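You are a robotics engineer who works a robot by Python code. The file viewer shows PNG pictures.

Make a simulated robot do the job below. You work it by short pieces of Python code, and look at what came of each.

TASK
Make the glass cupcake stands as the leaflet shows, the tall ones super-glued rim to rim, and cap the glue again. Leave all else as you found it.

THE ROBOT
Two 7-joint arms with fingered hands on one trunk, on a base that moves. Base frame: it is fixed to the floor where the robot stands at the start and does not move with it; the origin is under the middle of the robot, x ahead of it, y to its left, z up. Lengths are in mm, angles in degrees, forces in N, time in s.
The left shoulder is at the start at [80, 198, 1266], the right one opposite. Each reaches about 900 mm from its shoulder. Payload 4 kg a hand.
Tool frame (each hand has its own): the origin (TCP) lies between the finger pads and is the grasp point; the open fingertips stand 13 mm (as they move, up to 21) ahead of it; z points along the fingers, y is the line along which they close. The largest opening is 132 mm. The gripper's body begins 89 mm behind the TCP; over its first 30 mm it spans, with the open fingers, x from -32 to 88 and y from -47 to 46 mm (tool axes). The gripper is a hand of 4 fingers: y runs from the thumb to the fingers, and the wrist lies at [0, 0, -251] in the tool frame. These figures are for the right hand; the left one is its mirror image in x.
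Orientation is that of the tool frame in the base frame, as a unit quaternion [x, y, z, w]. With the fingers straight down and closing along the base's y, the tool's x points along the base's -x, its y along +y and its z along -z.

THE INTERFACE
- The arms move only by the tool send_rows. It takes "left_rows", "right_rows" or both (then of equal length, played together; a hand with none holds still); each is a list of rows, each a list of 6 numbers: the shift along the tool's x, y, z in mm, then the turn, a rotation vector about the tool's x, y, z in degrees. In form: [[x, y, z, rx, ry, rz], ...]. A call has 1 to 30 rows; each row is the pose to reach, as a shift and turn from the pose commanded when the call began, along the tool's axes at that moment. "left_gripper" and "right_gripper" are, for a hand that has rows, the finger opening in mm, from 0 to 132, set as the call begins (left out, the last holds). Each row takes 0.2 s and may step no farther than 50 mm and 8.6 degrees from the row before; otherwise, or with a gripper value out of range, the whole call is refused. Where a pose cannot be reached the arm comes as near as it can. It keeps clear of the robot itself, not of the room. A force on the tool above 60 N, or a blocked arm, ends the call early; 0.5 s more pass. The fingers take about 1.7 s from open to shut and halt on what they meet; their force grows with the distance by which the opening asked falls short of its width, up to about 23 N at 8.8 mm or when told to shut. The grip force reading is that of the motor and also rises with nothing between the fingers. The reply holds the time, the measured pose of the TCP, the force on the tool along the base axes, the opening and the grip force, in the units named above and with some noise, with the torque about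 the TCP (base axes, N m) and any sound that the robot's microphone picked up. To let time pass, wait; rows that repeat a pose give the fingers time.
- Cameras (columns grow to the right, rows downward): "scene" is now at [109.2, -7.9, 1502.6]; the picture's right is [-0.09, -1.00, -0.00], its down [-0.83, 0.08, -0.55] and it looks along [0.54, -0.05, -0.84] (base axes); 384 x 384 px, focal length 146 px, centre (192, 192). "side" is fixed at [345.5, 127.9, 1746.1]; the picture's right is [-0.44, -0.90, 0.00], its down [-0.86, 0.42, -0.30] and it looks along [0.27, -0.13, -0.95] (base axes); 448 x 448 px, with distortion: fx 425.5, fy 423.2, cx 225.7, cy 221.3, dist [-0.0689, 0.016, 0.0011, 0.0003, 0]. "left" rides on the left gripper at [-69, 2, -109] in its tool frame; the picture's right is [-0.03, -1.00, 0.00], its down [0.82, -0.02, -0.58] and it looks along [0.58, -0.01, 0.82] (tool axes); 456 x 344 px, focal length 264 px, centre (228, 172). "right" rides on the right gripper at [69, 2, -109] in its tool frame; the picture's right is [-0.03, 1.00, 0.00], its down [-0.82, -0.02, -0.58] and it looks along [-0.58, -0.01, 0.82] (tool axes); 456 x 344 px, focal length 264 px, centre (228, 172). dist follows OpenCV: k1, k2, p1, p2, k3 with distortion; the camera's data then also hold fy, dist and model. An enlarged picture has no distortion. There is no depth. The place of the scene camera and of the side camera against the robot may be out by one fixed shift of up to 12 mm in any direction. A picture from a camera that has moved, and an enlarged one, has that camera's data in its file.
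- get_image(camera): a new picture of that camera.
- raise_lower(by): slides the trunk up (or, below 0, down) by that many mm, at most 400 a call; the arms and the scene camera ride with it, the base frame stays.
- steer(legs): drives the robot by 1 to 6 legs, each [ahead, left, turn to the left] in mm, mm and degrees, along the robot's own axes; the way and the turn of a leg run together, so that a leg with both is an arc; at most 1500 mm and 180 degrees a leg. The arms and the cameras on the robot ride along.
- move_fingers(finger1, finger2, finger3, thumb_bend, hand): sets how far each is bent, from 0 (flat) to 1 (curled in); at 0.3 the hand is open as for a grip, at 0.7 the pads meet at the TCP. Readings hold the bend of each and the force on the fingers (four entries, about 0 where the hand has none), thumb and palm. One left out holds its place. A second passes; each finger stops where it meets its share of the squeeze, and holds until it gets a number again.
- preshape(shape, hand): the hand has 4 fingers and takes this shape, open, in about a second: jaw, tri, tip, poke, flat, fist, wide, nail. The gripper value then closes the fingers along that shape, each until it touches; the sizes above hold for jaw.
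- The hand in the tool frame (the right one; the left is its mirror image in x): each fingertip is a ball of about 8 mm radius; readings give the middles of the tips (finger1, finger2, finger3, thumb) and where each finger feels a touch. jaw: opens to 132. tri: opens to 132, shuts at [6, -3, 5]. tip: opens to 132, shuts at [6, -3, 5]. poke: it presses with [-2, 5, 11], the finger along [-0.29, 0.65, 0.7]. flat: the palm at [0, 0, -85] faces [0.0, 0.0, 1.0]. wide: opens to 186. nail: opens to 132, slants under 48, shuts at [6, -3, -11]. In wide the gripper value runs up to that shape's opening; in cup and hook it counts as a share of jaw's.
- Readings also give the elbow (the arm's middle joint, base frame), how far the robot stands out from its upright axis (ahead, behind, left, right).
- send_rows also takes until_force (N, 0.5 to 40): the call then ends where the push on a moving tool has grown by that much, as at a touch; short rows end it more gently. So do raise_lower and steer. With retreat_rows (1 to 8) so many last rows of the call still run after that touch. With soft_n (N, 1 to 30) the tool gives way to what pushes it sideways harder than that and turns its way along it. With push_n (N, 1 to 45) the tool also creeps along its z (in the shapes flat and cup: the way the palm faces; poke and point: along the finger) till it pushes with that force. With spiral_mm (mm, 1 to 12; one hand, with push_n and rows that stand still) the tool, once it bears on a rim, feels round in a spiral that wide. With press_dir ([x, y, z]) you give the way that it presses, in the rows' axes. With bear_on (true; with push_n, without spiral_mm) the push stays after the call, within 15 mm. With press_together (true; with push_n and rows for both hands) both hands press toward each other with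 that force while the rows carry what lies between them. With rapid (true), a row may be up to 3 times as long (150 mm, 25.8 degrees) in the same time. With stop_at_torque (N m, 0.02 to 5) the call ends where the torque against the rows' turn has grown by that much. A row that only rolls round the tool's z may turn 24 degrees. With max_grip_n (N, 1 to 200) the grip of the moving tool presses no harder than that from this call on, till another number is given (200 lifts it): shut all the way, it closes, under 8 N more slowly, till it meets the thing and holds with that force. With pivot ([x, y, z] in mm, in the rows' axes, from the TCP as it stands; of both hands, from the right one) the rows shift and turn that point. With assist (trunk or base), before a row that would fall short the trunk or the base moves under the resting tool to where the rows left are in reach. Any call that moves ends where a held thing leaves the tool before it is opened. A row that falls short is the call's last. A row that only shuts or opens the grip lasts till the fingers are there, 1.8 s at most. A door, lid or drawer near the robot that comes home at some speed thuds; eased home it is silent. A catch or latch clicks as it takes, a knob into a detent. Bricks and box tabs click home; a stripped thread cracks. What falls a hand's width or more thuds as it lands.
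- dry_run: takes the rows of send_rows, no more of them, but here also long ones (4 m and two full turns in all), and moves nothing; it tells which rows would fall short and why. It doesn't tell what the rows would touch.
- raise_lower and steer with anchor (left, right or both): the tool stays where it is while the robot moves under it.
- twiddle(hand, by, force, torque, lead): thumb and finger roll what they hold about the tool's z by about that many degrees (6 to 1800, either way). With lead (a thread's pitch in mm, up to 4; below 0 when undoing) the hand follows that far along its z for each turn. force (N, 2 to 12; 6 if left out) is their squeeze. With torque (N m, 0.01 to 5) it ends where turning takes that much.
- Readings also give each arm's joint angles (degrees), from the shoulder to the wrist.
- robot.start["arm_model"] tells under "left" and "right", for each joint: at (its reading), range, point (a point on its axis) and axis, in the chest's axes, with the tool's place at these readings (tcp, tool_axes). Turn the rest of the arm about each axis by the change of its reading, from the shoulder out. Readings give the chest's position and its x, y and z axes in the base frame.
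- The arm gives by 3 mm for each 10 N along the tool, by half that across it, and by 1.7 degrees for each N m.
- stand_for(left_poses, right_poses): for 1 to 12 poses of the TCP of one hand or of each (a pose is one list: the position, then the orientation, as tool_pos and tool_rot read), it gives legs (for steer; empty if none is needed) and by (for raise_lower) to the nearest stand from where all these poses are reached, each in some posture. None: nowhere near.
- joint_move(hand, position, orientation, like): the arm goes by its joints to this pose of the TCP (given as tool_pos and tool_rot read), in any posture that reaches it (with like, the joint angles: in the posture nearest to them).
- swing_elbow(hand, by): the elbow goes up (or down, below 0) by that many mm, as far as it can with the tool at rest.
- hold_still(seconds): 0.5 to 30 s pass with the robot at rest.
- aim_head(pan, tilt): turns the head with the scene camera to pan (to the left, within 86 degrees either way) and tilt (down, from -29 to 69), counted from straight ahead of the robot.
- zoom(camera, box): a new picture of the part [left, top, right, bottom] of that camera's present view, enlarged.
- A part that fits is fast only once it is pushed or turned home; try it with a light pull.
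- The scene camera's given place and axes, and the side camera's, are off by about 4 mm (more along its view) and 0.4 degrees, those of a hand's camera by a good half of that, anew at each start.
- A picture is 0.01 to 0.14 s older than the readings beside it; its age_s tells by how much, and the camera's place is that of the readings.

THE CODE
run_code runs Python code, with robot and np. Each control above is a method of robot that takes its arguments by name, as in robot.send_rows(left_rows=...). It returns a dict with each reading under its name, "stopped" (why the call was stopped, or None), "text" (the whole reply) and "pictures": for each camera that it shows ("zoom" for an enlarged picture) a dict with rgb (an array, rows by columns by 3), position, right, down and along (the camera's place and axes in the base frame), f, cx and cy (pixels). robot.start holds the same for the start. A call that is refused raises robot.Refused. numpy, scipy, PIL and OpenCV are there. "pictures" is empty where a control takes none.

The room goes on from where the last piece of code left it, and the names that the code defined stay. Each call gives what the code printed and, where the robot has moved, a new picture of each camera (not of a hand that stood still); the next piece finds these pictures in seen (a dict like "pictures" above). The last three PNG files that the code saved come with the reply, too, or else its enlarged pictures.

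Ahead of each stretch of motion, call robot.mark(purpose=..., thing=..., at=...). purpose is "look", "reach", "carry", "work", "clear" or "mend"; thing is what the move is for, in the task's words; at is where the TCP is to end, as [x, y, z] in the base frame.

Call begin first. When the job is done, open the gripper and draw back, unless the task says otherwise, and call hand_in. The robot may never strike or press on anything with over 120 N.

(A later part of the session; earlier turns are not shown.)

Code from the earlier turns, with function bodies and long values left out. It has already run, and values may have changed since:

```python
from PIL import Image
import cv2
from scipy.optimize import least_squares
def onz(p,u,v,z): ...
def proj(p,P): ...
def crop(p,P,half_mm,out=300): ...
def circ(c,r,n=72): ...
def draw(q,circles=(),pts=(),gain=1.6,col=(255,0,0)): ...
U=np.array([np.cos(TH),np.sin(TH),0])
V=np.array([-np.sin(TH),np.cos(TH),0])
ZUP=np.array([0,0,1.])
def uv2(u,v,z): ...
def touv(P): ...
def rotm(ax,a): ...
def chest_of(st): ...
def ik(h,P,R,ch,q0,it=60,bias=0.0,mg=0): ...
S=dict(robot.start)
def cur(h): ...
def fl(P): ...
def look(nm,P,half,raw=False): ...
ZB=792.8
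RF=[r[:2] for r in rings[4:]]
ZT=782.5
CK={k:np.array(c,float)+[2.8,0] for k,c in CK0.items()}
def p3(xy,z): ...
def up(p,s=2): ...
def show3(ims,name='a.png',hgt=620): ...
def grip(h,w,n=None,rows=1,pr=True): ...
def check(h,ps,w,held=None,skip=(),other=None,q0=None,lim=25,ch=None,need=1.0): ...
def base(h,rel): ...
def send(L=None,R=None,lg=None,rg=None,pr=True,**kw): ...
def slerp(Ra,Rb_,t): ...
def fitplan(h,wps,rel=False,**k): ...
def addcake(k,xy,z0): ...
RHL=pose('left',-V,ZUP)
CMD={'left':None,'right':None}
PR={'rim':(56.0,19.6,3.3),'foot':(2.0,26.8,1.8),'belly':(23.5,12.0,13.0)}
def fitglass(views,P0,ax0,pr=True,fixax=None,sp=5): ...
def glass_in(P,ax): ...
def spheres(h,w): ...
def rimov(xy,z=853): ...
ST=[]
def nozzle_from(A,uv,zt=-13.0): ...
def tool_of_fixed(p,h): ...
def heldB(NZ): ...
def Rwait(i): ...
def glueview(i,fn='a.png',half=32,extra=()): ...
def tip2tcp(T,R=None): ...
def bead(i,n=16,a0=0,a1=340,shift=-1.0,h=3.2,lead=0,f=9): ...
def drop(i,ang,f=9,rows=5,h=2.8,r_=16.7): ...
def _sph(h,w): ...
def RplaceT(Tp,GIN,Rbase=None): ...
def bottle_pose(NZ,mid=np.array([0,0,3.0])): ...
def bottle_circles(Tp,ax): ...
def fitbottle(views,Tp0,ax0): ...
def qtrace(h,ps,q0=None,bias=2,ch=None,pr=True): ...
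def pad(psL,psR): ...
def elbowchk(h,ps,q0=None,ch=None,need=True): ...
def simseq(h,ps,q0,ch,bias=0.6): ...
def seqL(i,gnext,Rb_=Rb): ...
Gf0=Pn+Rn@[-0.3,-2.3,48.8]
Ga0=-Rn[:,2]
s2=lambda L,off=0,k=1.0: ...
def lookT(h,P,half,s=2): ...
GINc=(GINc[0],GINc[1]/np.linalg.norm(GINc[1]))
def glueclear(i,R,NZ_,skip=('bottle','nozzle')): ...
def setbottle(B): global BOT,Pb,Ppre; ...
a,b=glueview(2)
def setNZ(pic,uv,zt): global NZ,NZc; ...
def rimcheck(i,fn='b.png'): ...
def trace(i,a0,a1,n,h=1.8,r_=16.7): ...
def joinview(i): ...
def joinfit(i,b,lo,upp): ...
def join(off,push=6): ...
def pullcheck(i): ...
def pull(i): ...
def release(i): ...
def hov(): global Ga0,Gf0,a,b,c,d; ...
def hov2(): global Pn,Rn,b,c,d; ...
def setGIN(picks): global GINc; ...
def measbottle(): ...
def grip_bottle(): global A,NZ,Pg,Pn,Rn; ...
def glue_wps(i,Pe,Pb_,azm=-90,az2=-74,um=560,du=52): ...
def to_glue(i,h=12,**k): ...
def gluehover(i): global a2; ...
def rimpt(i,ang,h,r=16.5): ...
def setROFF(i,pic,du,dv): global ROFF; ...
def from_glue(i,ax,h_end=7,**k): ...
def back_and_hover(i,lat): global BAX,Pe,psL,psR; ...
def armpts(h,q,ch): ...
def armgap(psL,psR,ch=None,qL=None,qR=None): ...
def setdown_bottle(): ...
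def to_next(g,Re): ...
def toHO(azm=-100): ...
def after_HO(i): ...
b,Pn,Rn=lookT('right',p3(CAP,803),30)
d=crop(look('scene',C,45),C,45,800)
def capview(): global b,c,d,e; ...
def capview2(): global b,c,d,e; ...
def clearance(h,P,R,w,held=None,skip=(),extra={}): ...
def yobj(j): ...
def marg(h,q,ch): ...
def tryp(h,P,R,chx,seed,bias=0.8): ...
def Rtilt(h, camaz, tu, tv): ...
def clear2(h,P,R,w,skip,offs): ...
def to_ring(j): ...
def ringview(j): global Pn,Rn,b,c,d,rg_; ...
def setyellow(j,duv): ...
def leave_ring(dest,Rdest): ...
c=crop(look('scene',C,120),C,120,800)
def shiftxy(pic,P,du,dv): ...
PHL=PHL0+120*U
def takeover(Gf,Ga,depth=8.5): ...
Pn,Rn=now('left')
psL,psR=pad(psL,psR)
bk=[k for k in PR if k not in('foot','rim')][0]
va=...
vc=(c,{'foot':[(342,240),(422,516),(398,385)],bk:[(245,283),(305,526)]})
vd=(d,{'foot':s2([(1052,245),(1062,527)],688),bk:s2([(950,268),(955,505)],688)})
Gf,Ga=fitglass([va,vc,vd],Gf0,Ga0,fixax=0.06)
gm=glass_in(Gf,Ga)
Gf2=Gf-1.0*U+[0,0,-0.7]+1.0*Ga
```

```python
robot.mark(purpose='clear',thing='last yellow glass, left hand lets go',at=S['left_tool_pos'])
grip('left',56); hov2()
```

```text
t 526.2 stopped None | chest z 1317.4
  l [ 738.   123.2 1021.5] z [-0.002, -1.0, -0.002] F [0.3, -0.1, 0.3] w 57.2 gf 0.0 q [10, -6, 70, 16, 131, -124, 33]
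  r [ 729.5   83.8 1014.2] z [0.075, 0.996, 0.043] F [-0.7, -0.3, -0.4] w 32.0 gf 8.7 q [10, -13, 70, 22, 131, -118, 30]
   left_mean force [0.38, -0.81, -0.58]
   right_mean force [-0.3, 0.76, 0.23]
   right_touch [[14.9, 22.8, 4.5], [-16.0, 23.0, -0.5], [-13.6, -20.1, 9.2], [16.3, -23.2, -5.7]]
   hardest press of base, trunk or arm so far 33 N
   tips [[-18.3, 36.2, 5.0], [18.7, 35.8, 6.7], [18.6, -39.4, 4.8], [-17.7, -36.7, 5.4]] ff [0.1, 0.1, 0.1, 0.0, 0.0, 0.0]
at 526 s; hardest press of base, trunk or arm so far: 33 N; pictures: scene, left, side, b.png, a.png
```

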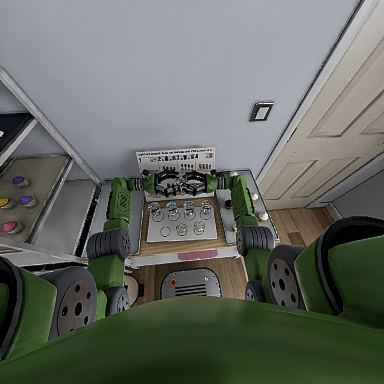

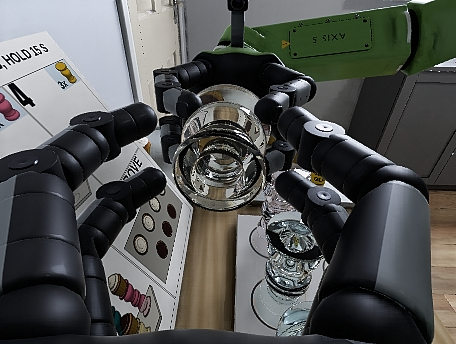

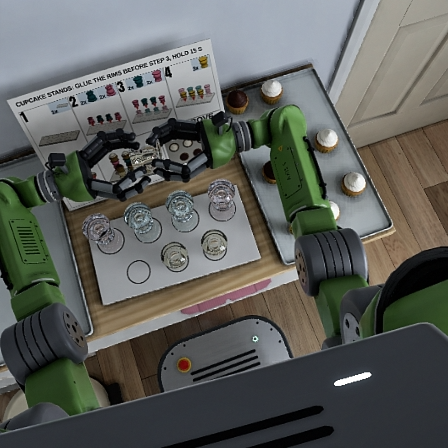

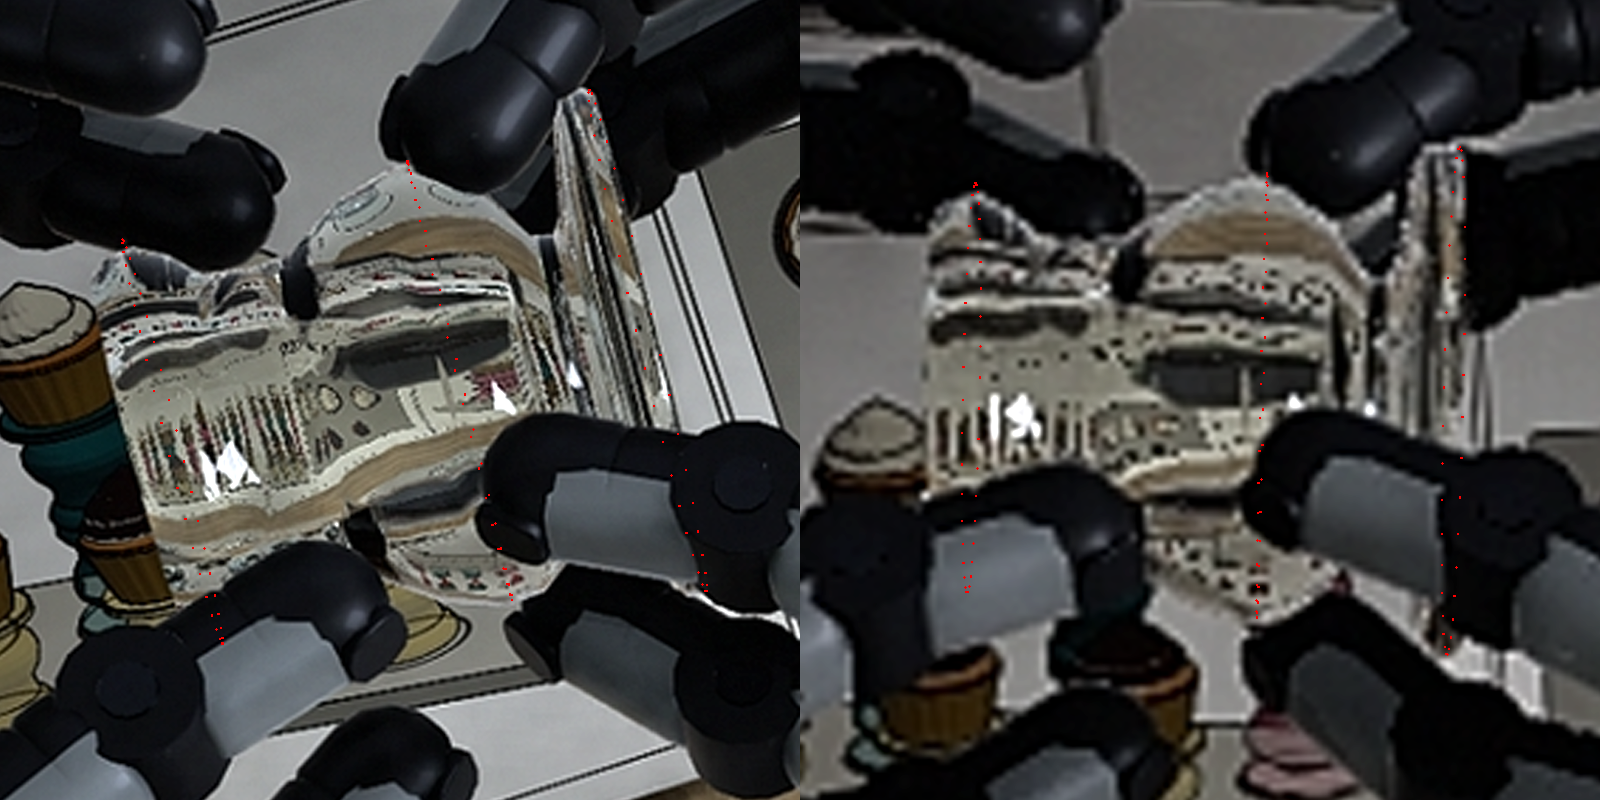

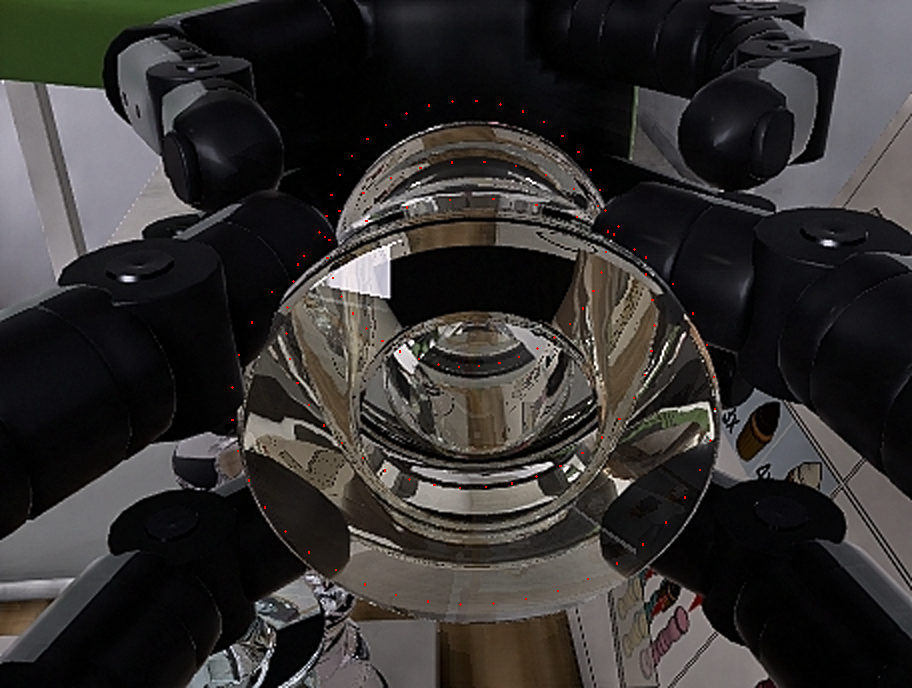

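```python
setGIN({'foot':[(478,211),(242,440),(478,624),(719,440),(290,293),(665,285),(305,565),(660,562)],'rim':[(472,121),(385,153),(562,153),(338,225),(603,210)]})
CMD['left']=None; CMD['right']=None
psR=to_ring(0)
check('right',psR,-20,need=None); Q,m=elbowchk('right',psR,need=False); print(np.round(m)); print(np.round(Q[::3]).astype(int))
PL0,RL0=base('left',False)
for uvz in((600,560,1030),(560,560,1030),(640,540,1040)):
  for R_ in (RHL, slerp(RHL,Rtilt('left',-90,15,0),0.5)):
    print(uvz,tryp('left',uv2(*uvz),R_,chest_of(S),S['left_joint angles']))
```

```text
foot [ 730.9   70.4 1012.3] axis [0.162, 0.985, 0.053] res [ 0.3 -0.5 -0.1 -0.4  0.  -0.2  0.1  0.6  0.  -0.1 -0.   0.4  0.2]
[ -0.6   3.5 -11.5] [0.009, -0.022, 1.0]
   right cmd [ 728.8   84.7 1015.5] meas-cmd [ 0.7 -0.9 -1.3] rot [-0.03, 0.07, -0.22]
 check right 25 rows; ik (0.0, 0.0, 24) q [ -46.2  -12.2   54.6   64.1   49.4 -132.9    5.4] {'table': (19.1, 24, 42), 'board': (8.8, 24, 42), 'F1': (23.5, 24, 11), 'F1f': (19.7, 24, 11)}
    right minJ2 -20 at 14; trunk margin 23 at 0 [44.0, 191.0, -164.0] |J6|min 119 end [-46, -10, 50, 68, 51, -135, 7]
[23. 24. 24. 26. 27. 27. 27. 26. 26. 26. 27. 29. 33. 38. 44. 51. 57. 63. 64. 63. 62. 60. 60. 59. 59.]
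[[  10  -12   70   22  132 -119   30]
 [  13  -10   70   21  133 -125   32]
 [   7  -11   75   25  126 -135   31]
 [  -2  -15   82   33  115 -143   30]
 [ -15  -19   86   42  102 -148   29]
 [ -31  -19   82   52   83 -152   26]
 [ -46  -16   71   61   65 -152   21]
 [ -46  -11   55   67   55 -140   11]
 [ -46  -10   50   68   51 -135    7]]
   left cmd [ 738.4  123.1 1020.2] meas-cmd [-0.4  0.1  1.3] rot [0.13, 0.22, -0.15]
(600, 560, 1030) [56, -4, 80, 3, 148, -163, 55] e134 m37
(600, 560, 1030) [51, -2, 94, 3, 116, -163, 37] e50 m43
(560, 560, 1030) [59, -17, 94, 3, 144, -163, 52] e155 m-7
(560, 560, 1030) [56, -23, 94, 30, 119, -163, 39] e91 m-24
(640, 540, 1040) [50, 3, 74, 3, 151, -163, 57] e108 m62
(640, 540, 1040) [46, 0, 94, 3, 117, -163, 43] e28 m52
at 526 s; hardest press of base, trunk or arm so far: 33 N; pictures: scene, side
```

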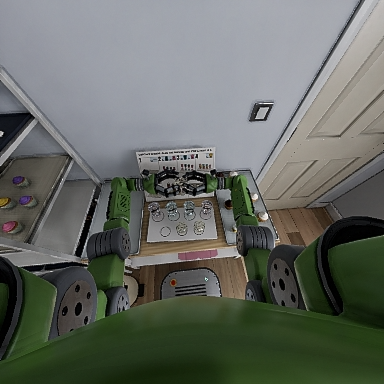

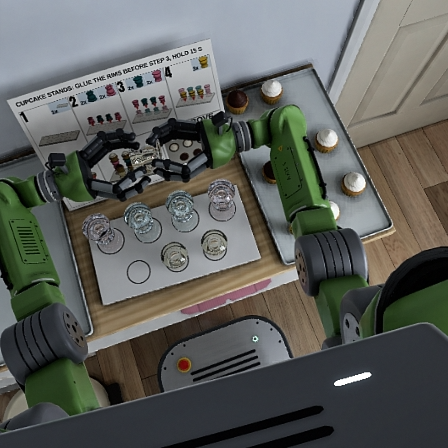

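```python
RLp=Rtilt('left',-90,12,0)
for uvz in((700,590,1010),(660,590,1000),(740,590,1020)):
    Pp=uv2(*uvz)
    psL=fitplan('left',[(PL0+42*V,RL0,10),((PL0+42*V)*0.5+Pp*0.5+[0,0,10],slerp(RL0,RLp,0.5),32),(Pp,RLp,26)])
    a_,b_=pad(psL,psR); print(uvz,len(psL)); check('left',a_,56,other=('right',-20,b_),need=None,lim=60); elbowchk('left',a_,need=False); armgap(a_,b_)
```

```text
(700, 590, 1010) 19
 check left 25 rows; ik (0.0, 0.0, 24) q [  29.6   -8.3   76.2   54.9   65.6 -146.7   32.3] {'shelf': (57.8, 13, 25), 'otherhand': (8.7, 1, 10)}
    left minJ2 -8 at 14; trunk margin 27 at 14 [58.0, 186.0, -166.0] |J6|min 124 end [30, -7, 73, 58, 68, -150, 35]
    arm gap 105 at row 22 (np.int64(9), np.int64(19))
(660, 590, 1000) 19
 check left 25 rows; ik (0.0, 0.0, 24) q [  32.6  -18.    79.    62.5   68.2 -149.1   31.7] {'shelf': (57.7, 12, 25), 'otherhand': (8.7, 1, 10)}
    left minJ2 -18 at 15; trunk margin -2 at 15 [35.0, 171.0, -160.0] |J6|min 124 end [33, -16, 76, 65, 71, -152, 34]
    arm gap 118 at row 23 (np.int64(11), np.int64(19))
(740, 590, 1020) 19
 check left 25 rows; ik (0.0, 0.0, 24) q [  27.1    2.1   71.5   48.    62.8 -143.8   32.1] {'shelf': (57.8, 13, 25), 'otherhand': (8.7, 1, 10)}
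    left minJ2 -6 at 0; trunk margin 39 at 0 [62.0, 195.0, -167.0] |J6|min 124 end [27, 4, 67, 52, 65, -147, 35]
    arm gap 93 at row 21 (np.int64(9), np.int64(19))
at 526 s; hardest press of base, trunk or arm so far: 33 N; pictures: none, as the robot has not moved
```

```python
Pp=uv2(710,590,1010)
psL=fitplan('left',[(PL0+42*V,RL0,10),((PL0+42*V)*0.5+Pp*0.5+[0,0,10],slerp(RL0,RLp,0.5),30),(Pp,RLp,24)])
psR=to_ring(0); a_,b_=pad(psL,psR)
elbowchk('left',a_); elbowchk('right',b_); armgap(a_,b_)
robot.mark(purpose='carry',thing='last yellow glass, upside down to the left front ring',at=fl(psR[-1][0]))
r=send(L=a_,R=b_); ringview(0)
```

```text
left minJ2 -6 at 14; trunk margin 33 at 15 [63.0, 189.0, -167.0] |J6|min 124 end [29, -4, 71, 57, 67, -149, 35]
    right minJ2 -20 at 14; trunk margin 23 at 0 [44.0, 191.0, -164.0] |J6|min 119 end [-46, -10, 50, 68, 51, -135, 7]
    arm gap 102 at row 22 (np.int64(9), np.int64(19))
t 532.1 stopped None | chest z 1317.7
  l [ 770.2  509.2 1006.6] z [0.207, -0.001, -0.978] F [0.1, -0.4, 0.1] w 56.2 gf 0.0 q [29, -7, 78, 50, 62, -143, 30]
  r [595.  222.3 852.6] z [0.007, 0.022, -1.0] F [0.1, -0.6, -0.1] w 30.5 gf 8.5 q [-46, -14, 60, 59, 48, -130, 3]
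   right_touch [[15.2, 22.8, 4.3], [-16.4, 24.2, -1.0], [-15.5, -18.9, 7.0], [15.3, -22.4, -5.0]]
   hardest press of base, trunk or arm so far 33 N
rim [596.3 224.1 802.8] ring [595.5 224.6]
at 532 s; hardest press of base, trunk or arm so far: 33 N; pictures: scene, right, left, side, a.png, b.png
```

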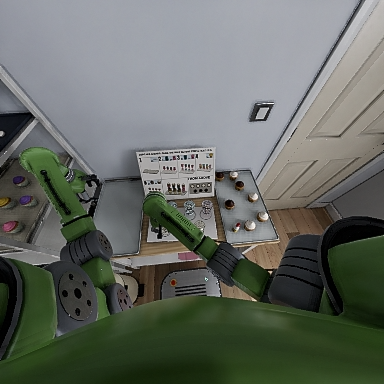

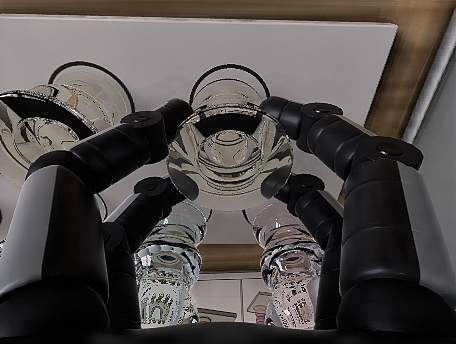

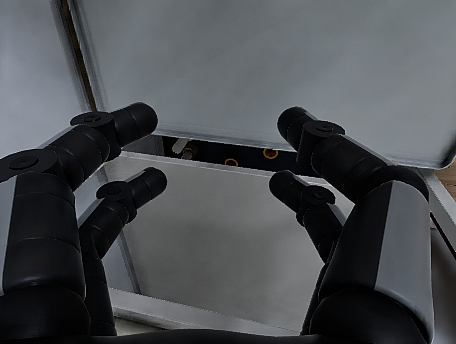

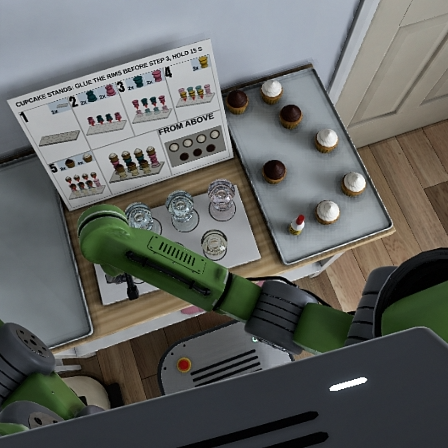

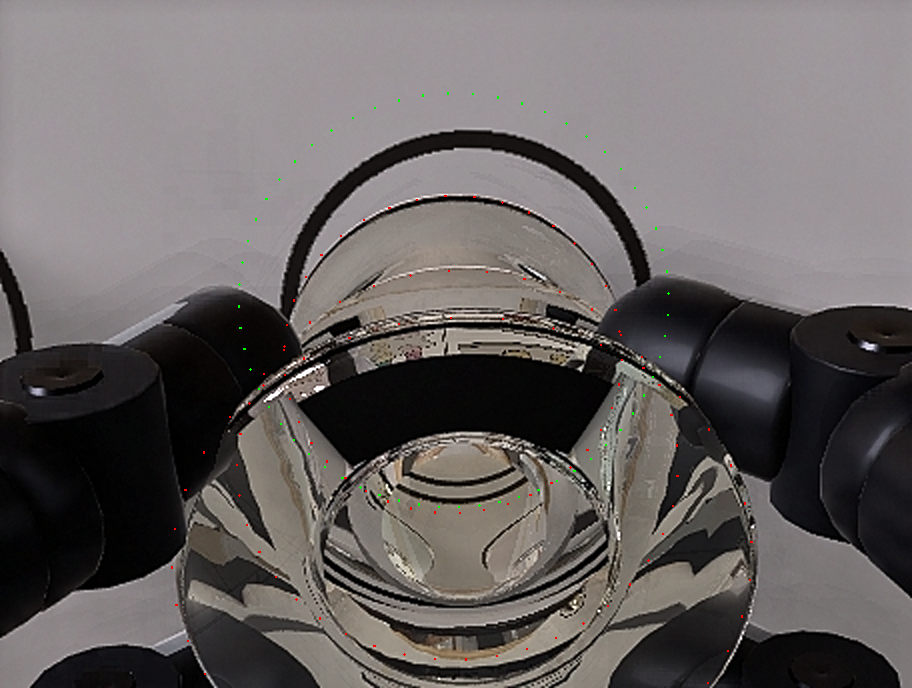

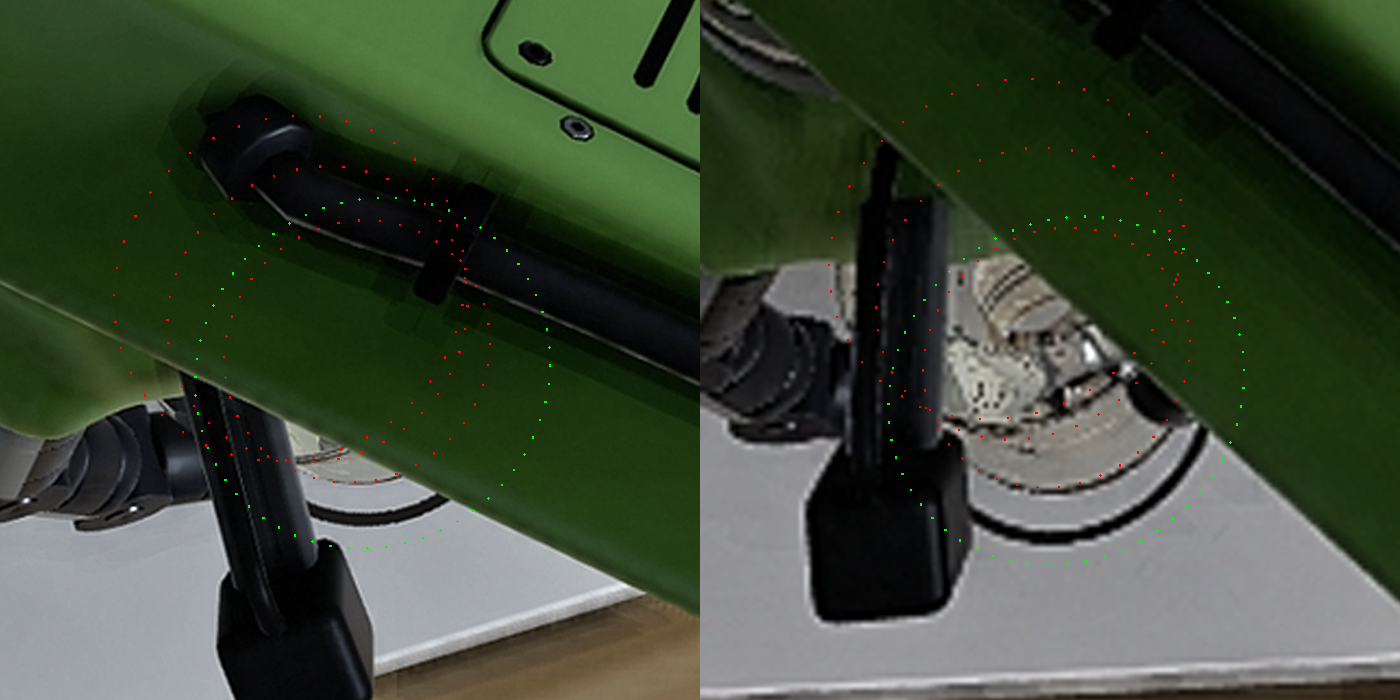

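```python
pts=[(289,305),(303,240),(345,181),(405,147),(470,139),(540,153),(605,203),(641,275)]
Q=np.array([onz(b,u,v,ZB)[:2] for u,v in pts])
s=least_squares(lambda x:np.hypot(Q[:,0]-x[0],Q[:,1]-x[1])-x[2],[*RF[0],26]); print(s.x,np.round(s.fun,1))
Gb,Ab=fitglass([(b,{'foot':[(177,572),(756,565),(230,415),(700,408),(465,310)],'rim':[(457,195),(350,235),(565,235),(300,300),(608,295)]})],Pn+Rn@GINc[0],Rn@GINc[1],fixax=0.03)
rim=Gb+60.3*Ab; duv=((s.x[:2]-rim[:2])@U[:2],(s.x[:2]-rim[:2])@V[:2]); print('rim',rim,'d uv',duv)
print(cur('right')[0],base('right',False)[0])
```

```text
[595.8 226.1  25.6] [-0.2  0.   0.3  0.1 -0.2 -0.1 -0.1  0.2]
foot [596.7 224.5 861.6] axis [-0.016, -0.001, -1.0] res [-0.1 -0.   0.  -0.1  0.   0.  -0.2  0.   0.3  0.1]
rim [595.7 224.5 801.4] d uv (np.float64(-0.11016368312928833), np.float64(1.6737317610803015))
[595.  222.3 852.6] [594.6 221.4 853.5]
at 532 s; hardest press of base, trunk or arm so far: 33 N; pictures: none, as the robot has not moved
```

```python
setyellow(0,(-0.1,1.6))
```

```text
t 534.2 stopped stopped in row 8 (right hand): the force on the tool changed by as much as was asked; the commanded pose now lies on the row's line, as far along as the tool got | chest z 1317.6
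  l [ 770.1  509.3 1006.5] z [0.207, -0.001, -0.978] F [0.3, 1.3, 0.4] w 56.2 gf 0.0 q [29, -7, 78, 50, 62, -143, 30]
  r [594.3 223.1 841.8] z [0.007, 0.02, -1.0] F [0.0, 0.0, 0.0] w 31.1 gf 10.8 q [-46, -14, 58, 59, 46, -128, 2]
   right_touch [[14.9, 21.4, 5.8], [-15.4, 22.3, -0.6], [-13.9, -18.6, 8.8], [16.0, -21.6, -6.4]]
   hardest press of base, trunk or arm so far 33 N
   stopped in row 8 (right hand) the force on the tool changed by as much as was asked; the commanded pose now lies on the row's line, as far along as the tool got
t 535.5 stopped None | chest z 1317.7
  l [ 770.   509.2 1006.7] z [0.207, -0.001, -0.978] F [0.8, -0.7, 0.2] w 56.2 gf 0.0 q [29, -7, 78, 50, 62, -143, 30]
  r [594.2 223.  842. ] z [0.007, 0.02, -1.0] F [0.8, -0.1, -0.3] w 62.3 gf 0.0 q [-46, -14, 58, 59, 46, -128, 2]
   left_mean force [0.03, 0.03, 0.14]
   right_mean force [0.08, 0.24, -0.25]
   hardest press of base, trunk or arm so far 33 N
   tips [[18.4, 39.3, 5.1], [-17.9, 38.9, 5.2], [-17.8, -38.6, 5.9], [18.6, -39.1, 4.8]] ff [0.1, 0.0, 0.1, 0.0, 0.0, 0.1]
at 536 s; hardest press of base, trunk or arm so far: 33 N; pictures: scene, right, side, a.png
```

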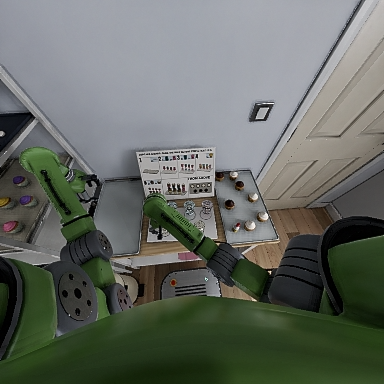

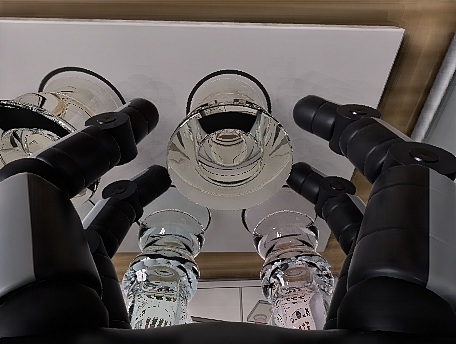

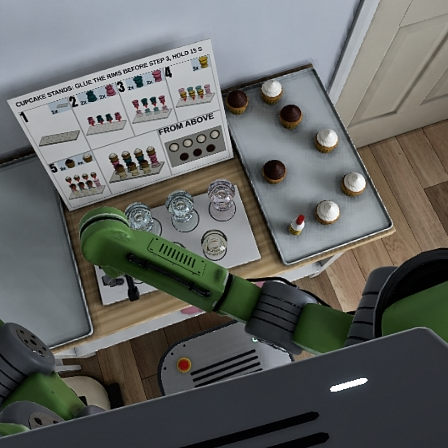

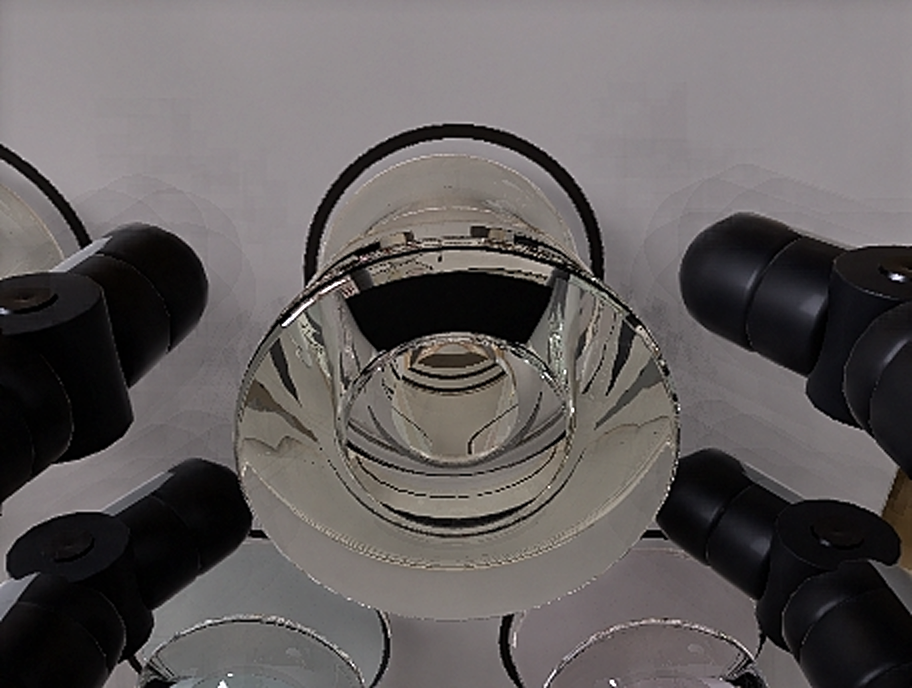

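```python
def cakeov(xy,z0): return [circ((*xy,z0),21,30),circ((*xy,z0+31),28.3,40),circ((*xy,z0+67),1,6)]
CP={}
for k,xy in CK.items():
    P=p3(xy,ZT+33); CP[k]=[crop(look(nm,P,55),P,48,340) for nm in('side','scene')]
def cakesheet(fn='a.png'):
    ks=list(CK); rows=[]
    for i in (0,1):
        for grp in (ks[:4],ks[4:]):
            ims=[draw(CP[k][i],cakeov(CK[k],ZT),gain=1.3) for k in grp]
            while len(ims)<4: ims.append(np.zeros_like(ims[0]))
            rows.append(np.hstack(ims))
    Image.fromarray(np.vstack(rows)).save(fn)
cakesheet()
P=uv2(820,190,880); p=look('scene',P,170); Image.fromarray(draw(up(p,2),gain=1.3)).save('b.png')
p=look('side',P,170); Image.fromarray(draw(up(p,2),gain=1.3)).save('c.png')
```

```text
at 536 s; hardest press of base, trunk or arm so far: 33 N; pictures: a.png, b.png, c.png
```

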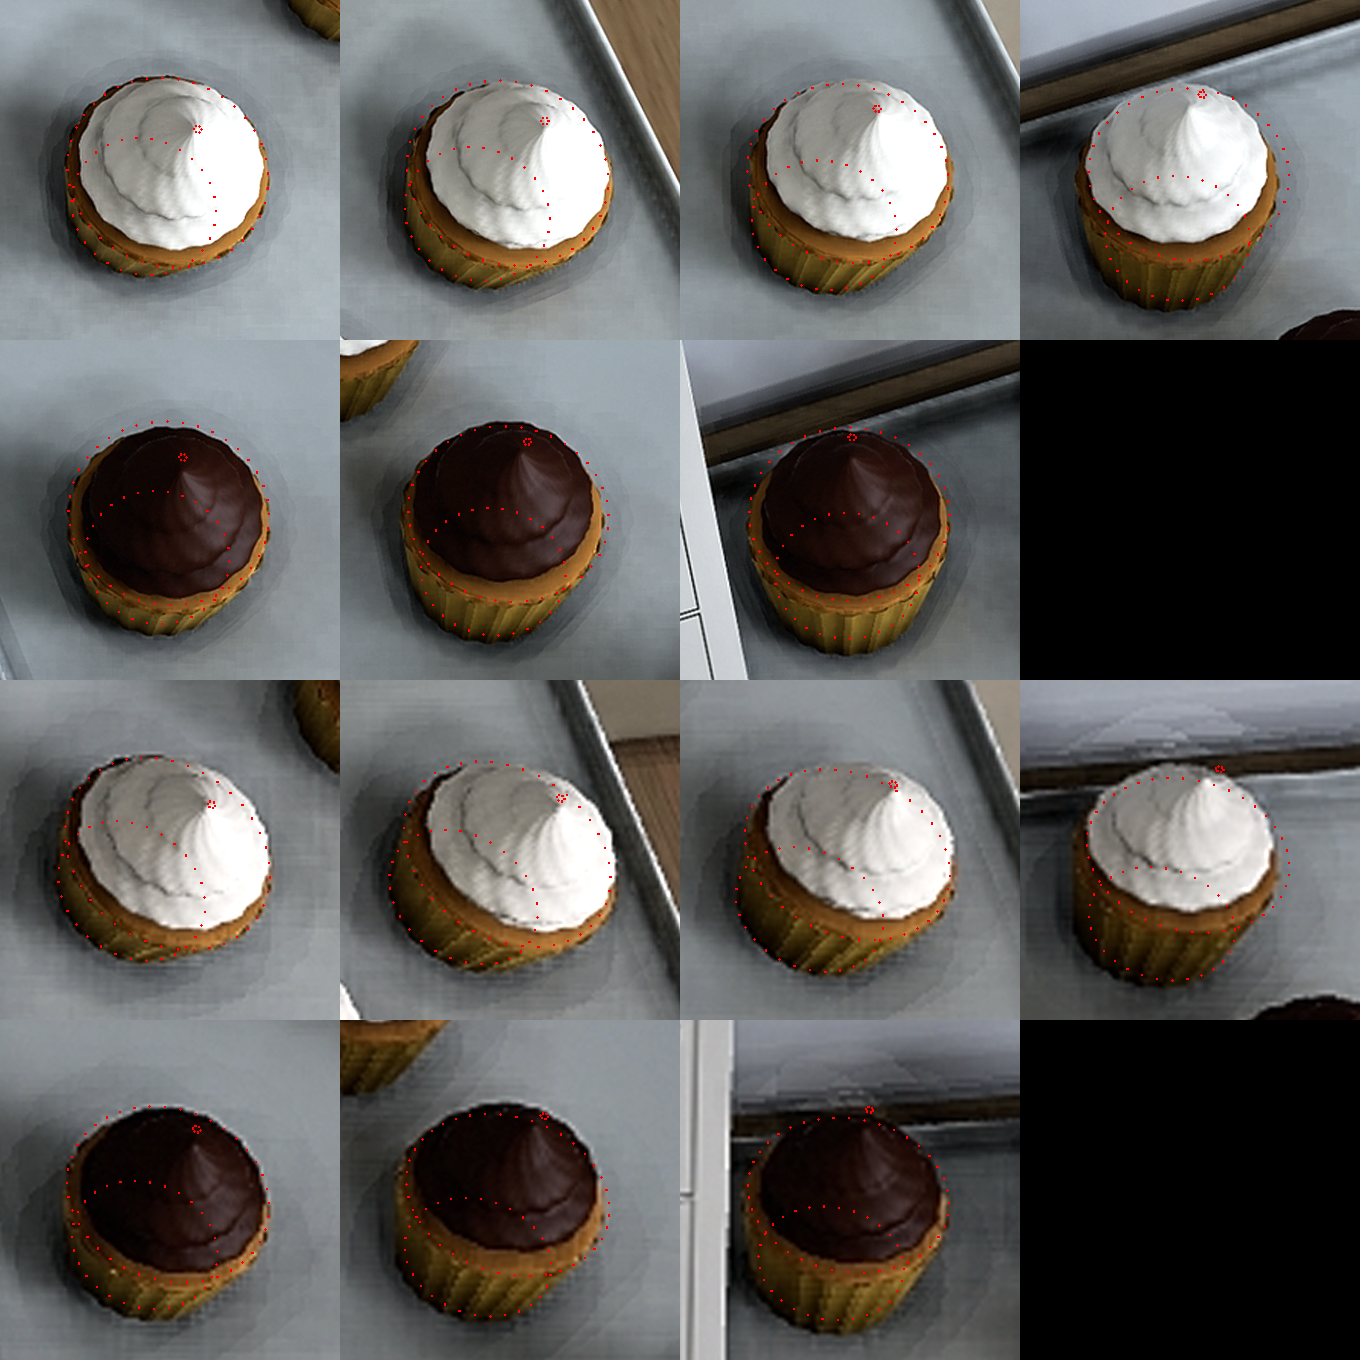

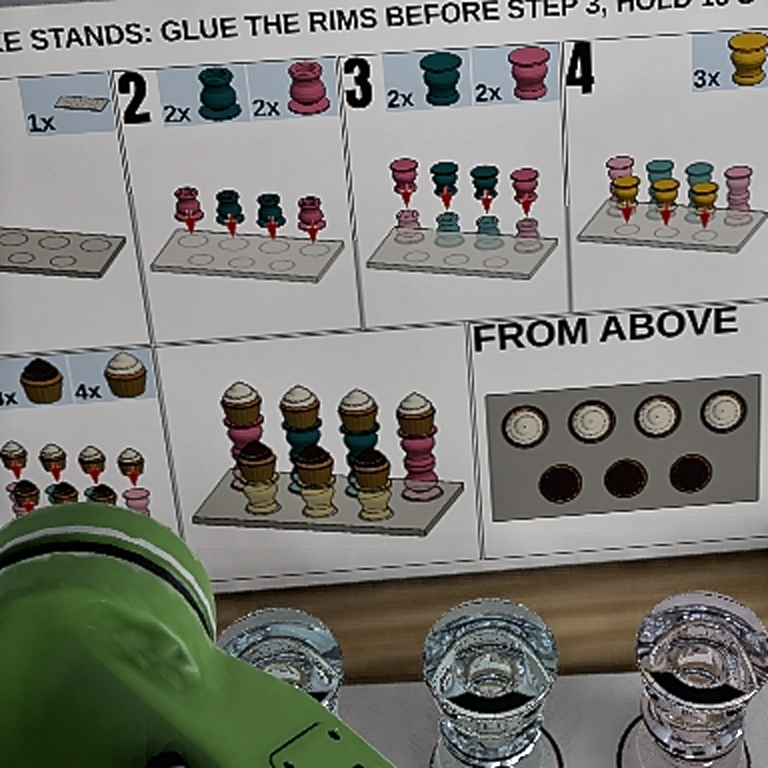

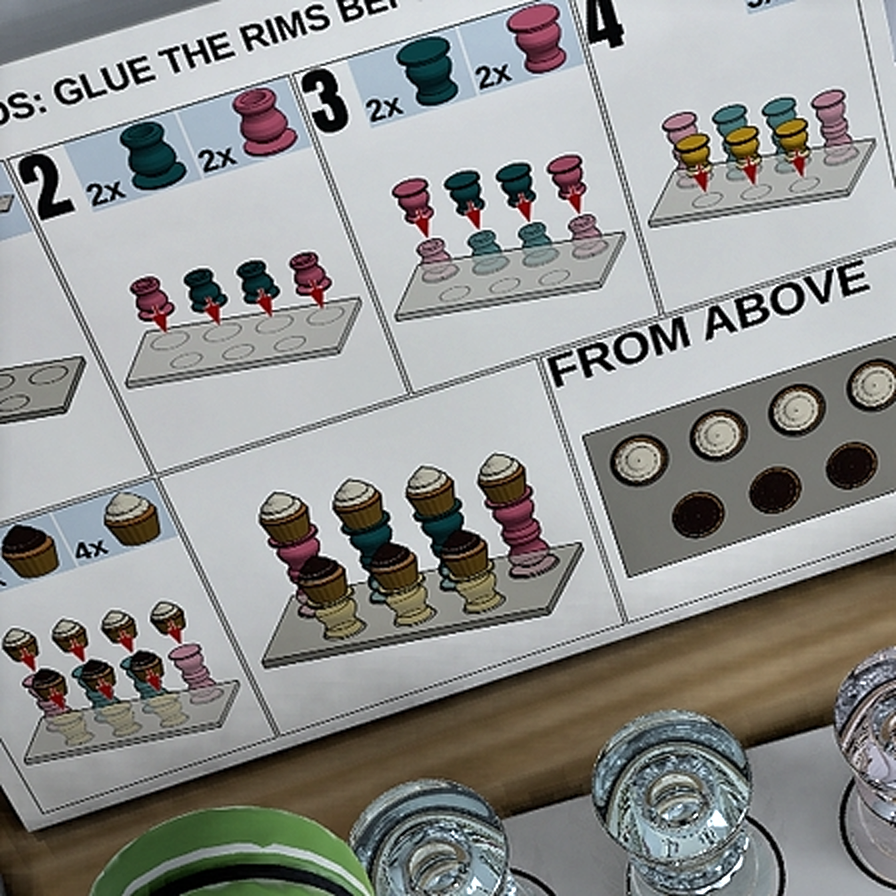

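```python
def cakemask(p):
    im=p['rgb'].astype(float); r,g,bl=im[...,0],im[...,1],im[...,2]
    m=((r-bl)>0.22*r+4).astype(np.uint8)
    m=cv2.morphologyEx(m,cv2.MORPH_OPEN,np.ones((3,3),np.uint8))
    H,W=m.shape; yy,xx=np.mgrid[:H,:W]; m[((xx-W/2)/0.37/W)**2+((yy-H*0.55)/0.42/H)**2>1]=0
    n,lab,st,_=cv2.connectedComponentsWithStats(m); k=1+st[1:,4].argmax(); return lab==k
ang=np.radians(np.arange(0,181,10)); DIRS=np.c_[np.cos(ang),np.sin(ang)]
SUP={k:[(np.argwhere(cakemask(p))[:,::-1]@DIRS.T).max(0)+0.5 for p in CP[k]] for k in CK}
ks=list(CK)
def modelsup(p,xy,z0,r0,r1,h1):
    return (proj(p,np.vstack([circ((*xy,z0),r0,90),circ((*xy,z0+h1),r1,90)]))@DIRS.T).max(0)
def f(x):
    return np.concatenate([(modelsup(CP[k][i],x[3+2*j:5+2*j],ZT,*x[:3])-SUP[k][i])/3.54 for j,k in enumerate(ks) for i in(0,1)])
s=least_squares(f,np.r_[21,28.3,31,np.concatenate([CK[k] for k in ks])],loss='soft_l1',f_scale=0.5)
print(s.x[:3],np.round(np.abs(s.fun).reshape(7,2,-1).mean(2),2).tolist())
for j,k in enumerate(ks): print(k,s.x[3+2*j:5+2*j],s.x[3+2*j:5+2*j]-CK[k],touv(p3(s.x[3+2*j:5+2*j],0)))
CKD=s.x[:3].copy()
for j,k in enumerate(ks): CK[k]=s.x[3+2*j:5+2*j].copy()
def cakeov(xy,z0): return [circ((*xy,z0),CKD[0],30),circ((*xy,z0+CKD[2]),CKD[1],40),circ((*xy,z0+67),1,6)]
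cakesheet()
```

```text
[22.4 29.  30.1] [[0.13, 0.14], [0.18, 0.24], [0.17, 0.21], [0.21, 0.32], [0.14, 0.19], [0.17, 0.23], [0.16, 0.29]]
Wn [ 530.6 -223.1] [ 0.8 -0.1] [ 551.8 -163.6    0. ]
Wr [ 565.5 -315.5] [-1.3 -0.5] [ 596.7 -251.5    0. ]
Wm [ 694.6 -316.2] [-0.2 -1.2] [ 725.1 -238.1    0. ]
Wf [ 878.7 -261.3] [-0.1  3.7] [ 902.1 -163.3    0. ]
Cn [ 675.9 -160.8] [-1.9  1.2] [689.5 -85.7   0. ]
Cm [ 792.9 -269.9] [0.1 2.1] [ 817.7 -181.3    0. ]
Cf [ 889.5 -168. ] [-3.3  2. ] [902.6 -69.4   0. ]
at 536 s; hardest press of base, trunk or arm so far: 33 N; pictures: a.png
```

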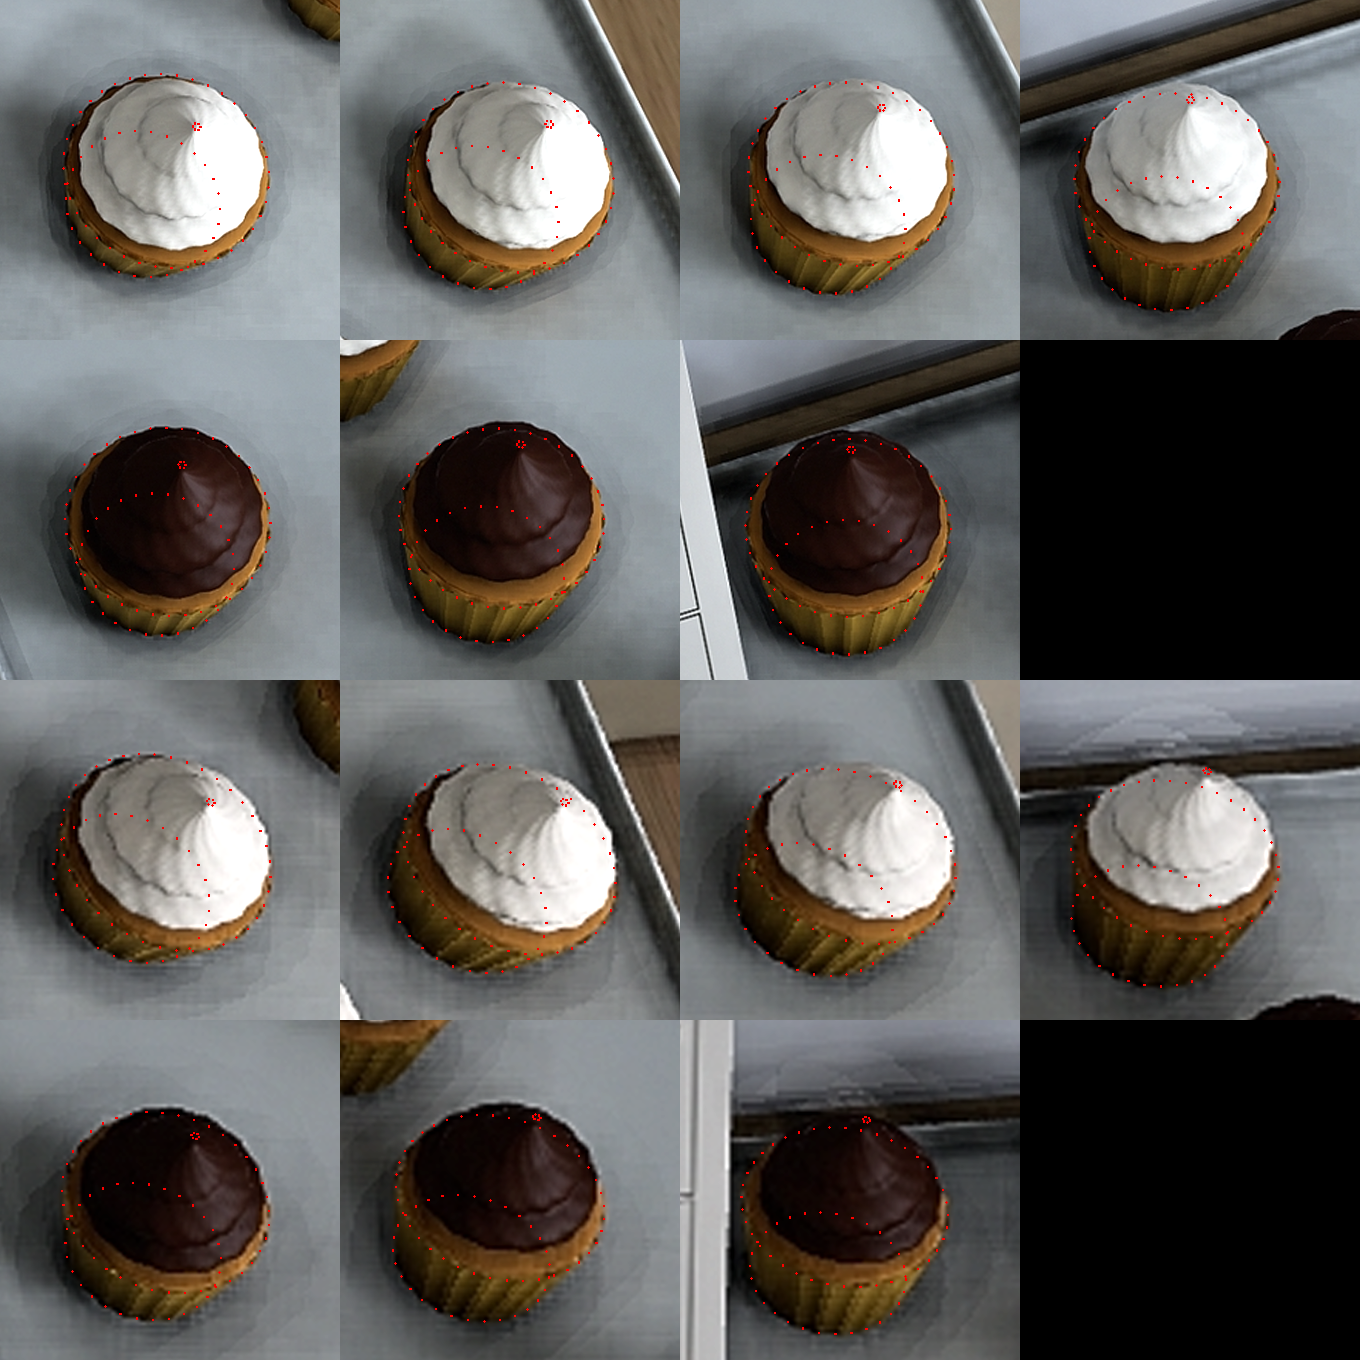

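```python
for k in CK: addcake(k,CK[k],ZT)
print([ (j['range']) for j in robot.start['arm_model']['right']['joints']] if 'joints' in robot.start['arm_model']['right'] else robot.start['arm_model']['right'].keys())
ch0=chest_of(S); print(touv(ch0[0]))
ZTOP=913.5; ZYEL=853.3
TG={**{'T%d'%i:p3(ST[i][:2],ZTOP) for i in range(4)},**{'F%d'%i:p3(RF[i],ZYEL) for i in range(3)}}
def Rcake(tu,yaw): return rotm(ZUP,np.radians(yaw))@Rtilt('right',180,tu,0)
def tcp_of(Pb,R,hz=17): return Pb+[0,0,hz]-5*R[:,2]
seed=[-20,0,50,50,40,-125,0]
def ev(Pb,R,chx,dz=0):
    q,e,a_=ik('right',tcp_of(Pb,R)+[0,0,dz],R,chx,seed,100,bias=0.8,mg=1); return q,e+3*a_,marg('right',q,chx)
for zc in(1200,1260,1317):
  chx=(np.r_[ch0[0][:2],zc],ch0[1])
  for tu in(8,15,22):
    out=[]
    for k,Pb in list({k:p3(v,ZT) for k,v in CK.items()}.items())+list(TG.items()):
        q,e,m=ev(Pb,Rcake(tu,0),chx); q2,e2,m2=ev(Pb,Rcake(tu,0),chx,75)
        out.append('%s e%.0f/%.0f m%.0f J4 %.0f'%(k,e,e2,min(m,m2),q[3]))
    print(zc,tu,' | '.join(out))
```

```text
dict_keys(['at', 'range', 'point', 'axis', 'slides', 'tcp', 'tool_axes'])
[ 203.7  183.4 1317.7]
1200 8 Wn e0/0 m-84 J4 94 | Wr e0/0 m-26 J4 76 | Wm e0/0 m63 J4 59 | Wf e0/0 m156 J4 30 | Cn e0/0 m4 J4 72 | Cm e0/0 m105 J4 47 | Cf e0/0 m128 J4 34 | T0 e0/0 m34 J4 36 | T1 e0/39 m50 J4 42 | T2 e13/67 m44 J4 58 | T3 e21/73 m14 J4 71 | F0 e0/23 m71 J4 56 | F1 e0/40 m71 J4 71 | F2 e0/39 m38 J4 86
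1200 15 Wn e0/0 m-88 J4 102 | Wr e0/0 m-35 J4 83 | Wm e0/0 m46 J4 66 | Wf e0/0 m135 J4 39 | Cn e0/0 m-5 J4 82 | Cm e0/0 m87 J4 55 | Cf e0/0 m111 J4 43 | T0 e0/0 m37 J4 46 | T1 e0/23 m54 J4 55 | T2 e0/43 m46 J4 67 | T3 e0/48 m14 J4 76 | F0 e0/6 m78 J4 65 | F1 e0/19 m80 J4 82 | F2 e0/15 m48 J4 98
1200 22 Wn e0/0 m-93 J4 108 | Wr e0/0 m-43 J4 89 | Wm e0/0 m31 J4 73 | Wf e0/0 m117 J4 47 | Cn e0/0 m-14 J4 90 | Cm e0/0 m70 J4 62 | Cf e0/0 m96 J4 51 | T0 e0/0 m41 J4 54 | T1 e0/2 m58 J4 67 | T2 e0/19 m51 J4 80 | T3 e0/22 m16 J4 90 | F0 e0/0 m87 J4 73 | F1 e0/0 m91 J4 90 | F2 e0/0 m59 J4 108
1260 8 Wn e0/0 m-69 J4 94 | Wr e0/0 m-17 J4 78 | Wm e0/0 m63 J4 59 | Wf e0/0 m155 J4 24 | Cn e0/0 m7 J4 74 | Cm e0/0 m105 J4 46 | Cf e0/0 m128 J4 30 | T0 e0/0 m40 J4 44 | T1 e0/0 m53 J4 54 | T2 e0/24 m44 J4 63 | T3 e0/32 m14 J4 72 | F0 e0/0 m72 J4 62 | F1 e0/0 m70 J4 77 | F2 e0/0 m39 J4 90
1260 15 Wn e0/0 m-77 J4 100 | Wr e0/0 m-28 J4 83 | Wm e0/0 m46 J4 66 | Wf e0/0 m135 J4 35 | Cn e0/0 m-3 J4 82 | Cm e0/0 m87 J4 54 | Cf e0/0 m111 J4 40 | T0 e0/0 m43 J4 52 | T1 e0/0 m56 J4 64 | T2 e0/1 m47 J4 75 | T3 e0/7 m15 J4 85 | F0 e0/0 m79 J4 69 | F1 e0/0 m79 J4 85 | F2 e0/0 m48 J4 100
1260 22 Wn e0/0 m-86 J4 105 | Wr e0/0 m-39 J4 88 | Wm e0/0 m31 J4 71 | Wf e0/0 m118 J4 44 | Cn e0/0 m-13 J4 88 | Cm e0/0 m71 J4 60 | Cf e0/0 m96 J4 48 | T0 e0/0 m47 J4 59 | T1 e0/0 m61 J4 72 | T2 e0/0 m51 J4 86 | T3 e0/0 m16 J4 96 | F0 e0/0 m87 J4 75 | F1 e0/0 m89 J4 92 | F2 e0/0 m58 J4 108
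1317 8 Wn e0/0 m-60 J4 91 | Wr e0/0 m-11 J4 76 | Wm e0/0 m64 J4 57 | Wf e16/0 m160 J4 29 | Cn e0/0 m11 J4 72 | Cm e0/0 m105 J4 43 | Cf e0/0 m130 J4 21 | T0 e0/0 m43 J4 48 | T1 e0/0 m53 J4 59 | T2 e0/0 m44 J4 69 | T3 e0/0 m15 J4 78 | F0 e0/0 m70 J4 64 | F1 e0/0 m69 J4 78 | F2 e0/0 m39 J4 91
1317 15 Wn e0/0 m-71 J4 96 | Wr e0/0 m-24 J4 80 | Wm e0/0 m47 J4 63 | Wf e0/0 m137 J4 28 | Cn e0/0 m-1 J4 79 | Cm e0/0 m87 J4 50 | Cf e0/0 m112 J4 34 | T0 e0/0 m46 J4 55 | T1 e0/0 m57 J4 67 | T2 e0/0 m47 J4 79 | T3 e0/0 m16 J4 88 | F0 e0/0 m78 J4 70 | F1 e0/0 m78 J4 85 | F2 e0/0 m48 J4 99
1317 22 Wn e0/0 m-81 J4 100 | Wr e0/0 m-35 J4 84 | Wm e0/0 m31 J4 68 | Wf e0/0 m119 J4 38 | Cn e0/0 m-12 J4 85 | Cm e0/0 m71 J4 57 | Cf e0/0 m97 J4 43 | T0 e0/0 m50 J4 61 | T1 e0/0 m62 J4 74 | T2 e0/0 m51 J4 87 | T3 e0/0 m17 J4 97 | F0 e0/0 m86 J4 75 | F1 e0/0 m88 J4 91 | F2 e0/0 m58 J4 105
at 536 s; hardest press of base, trunk or arm so far: 33 N; pictures: none, as the robot has not moved
```

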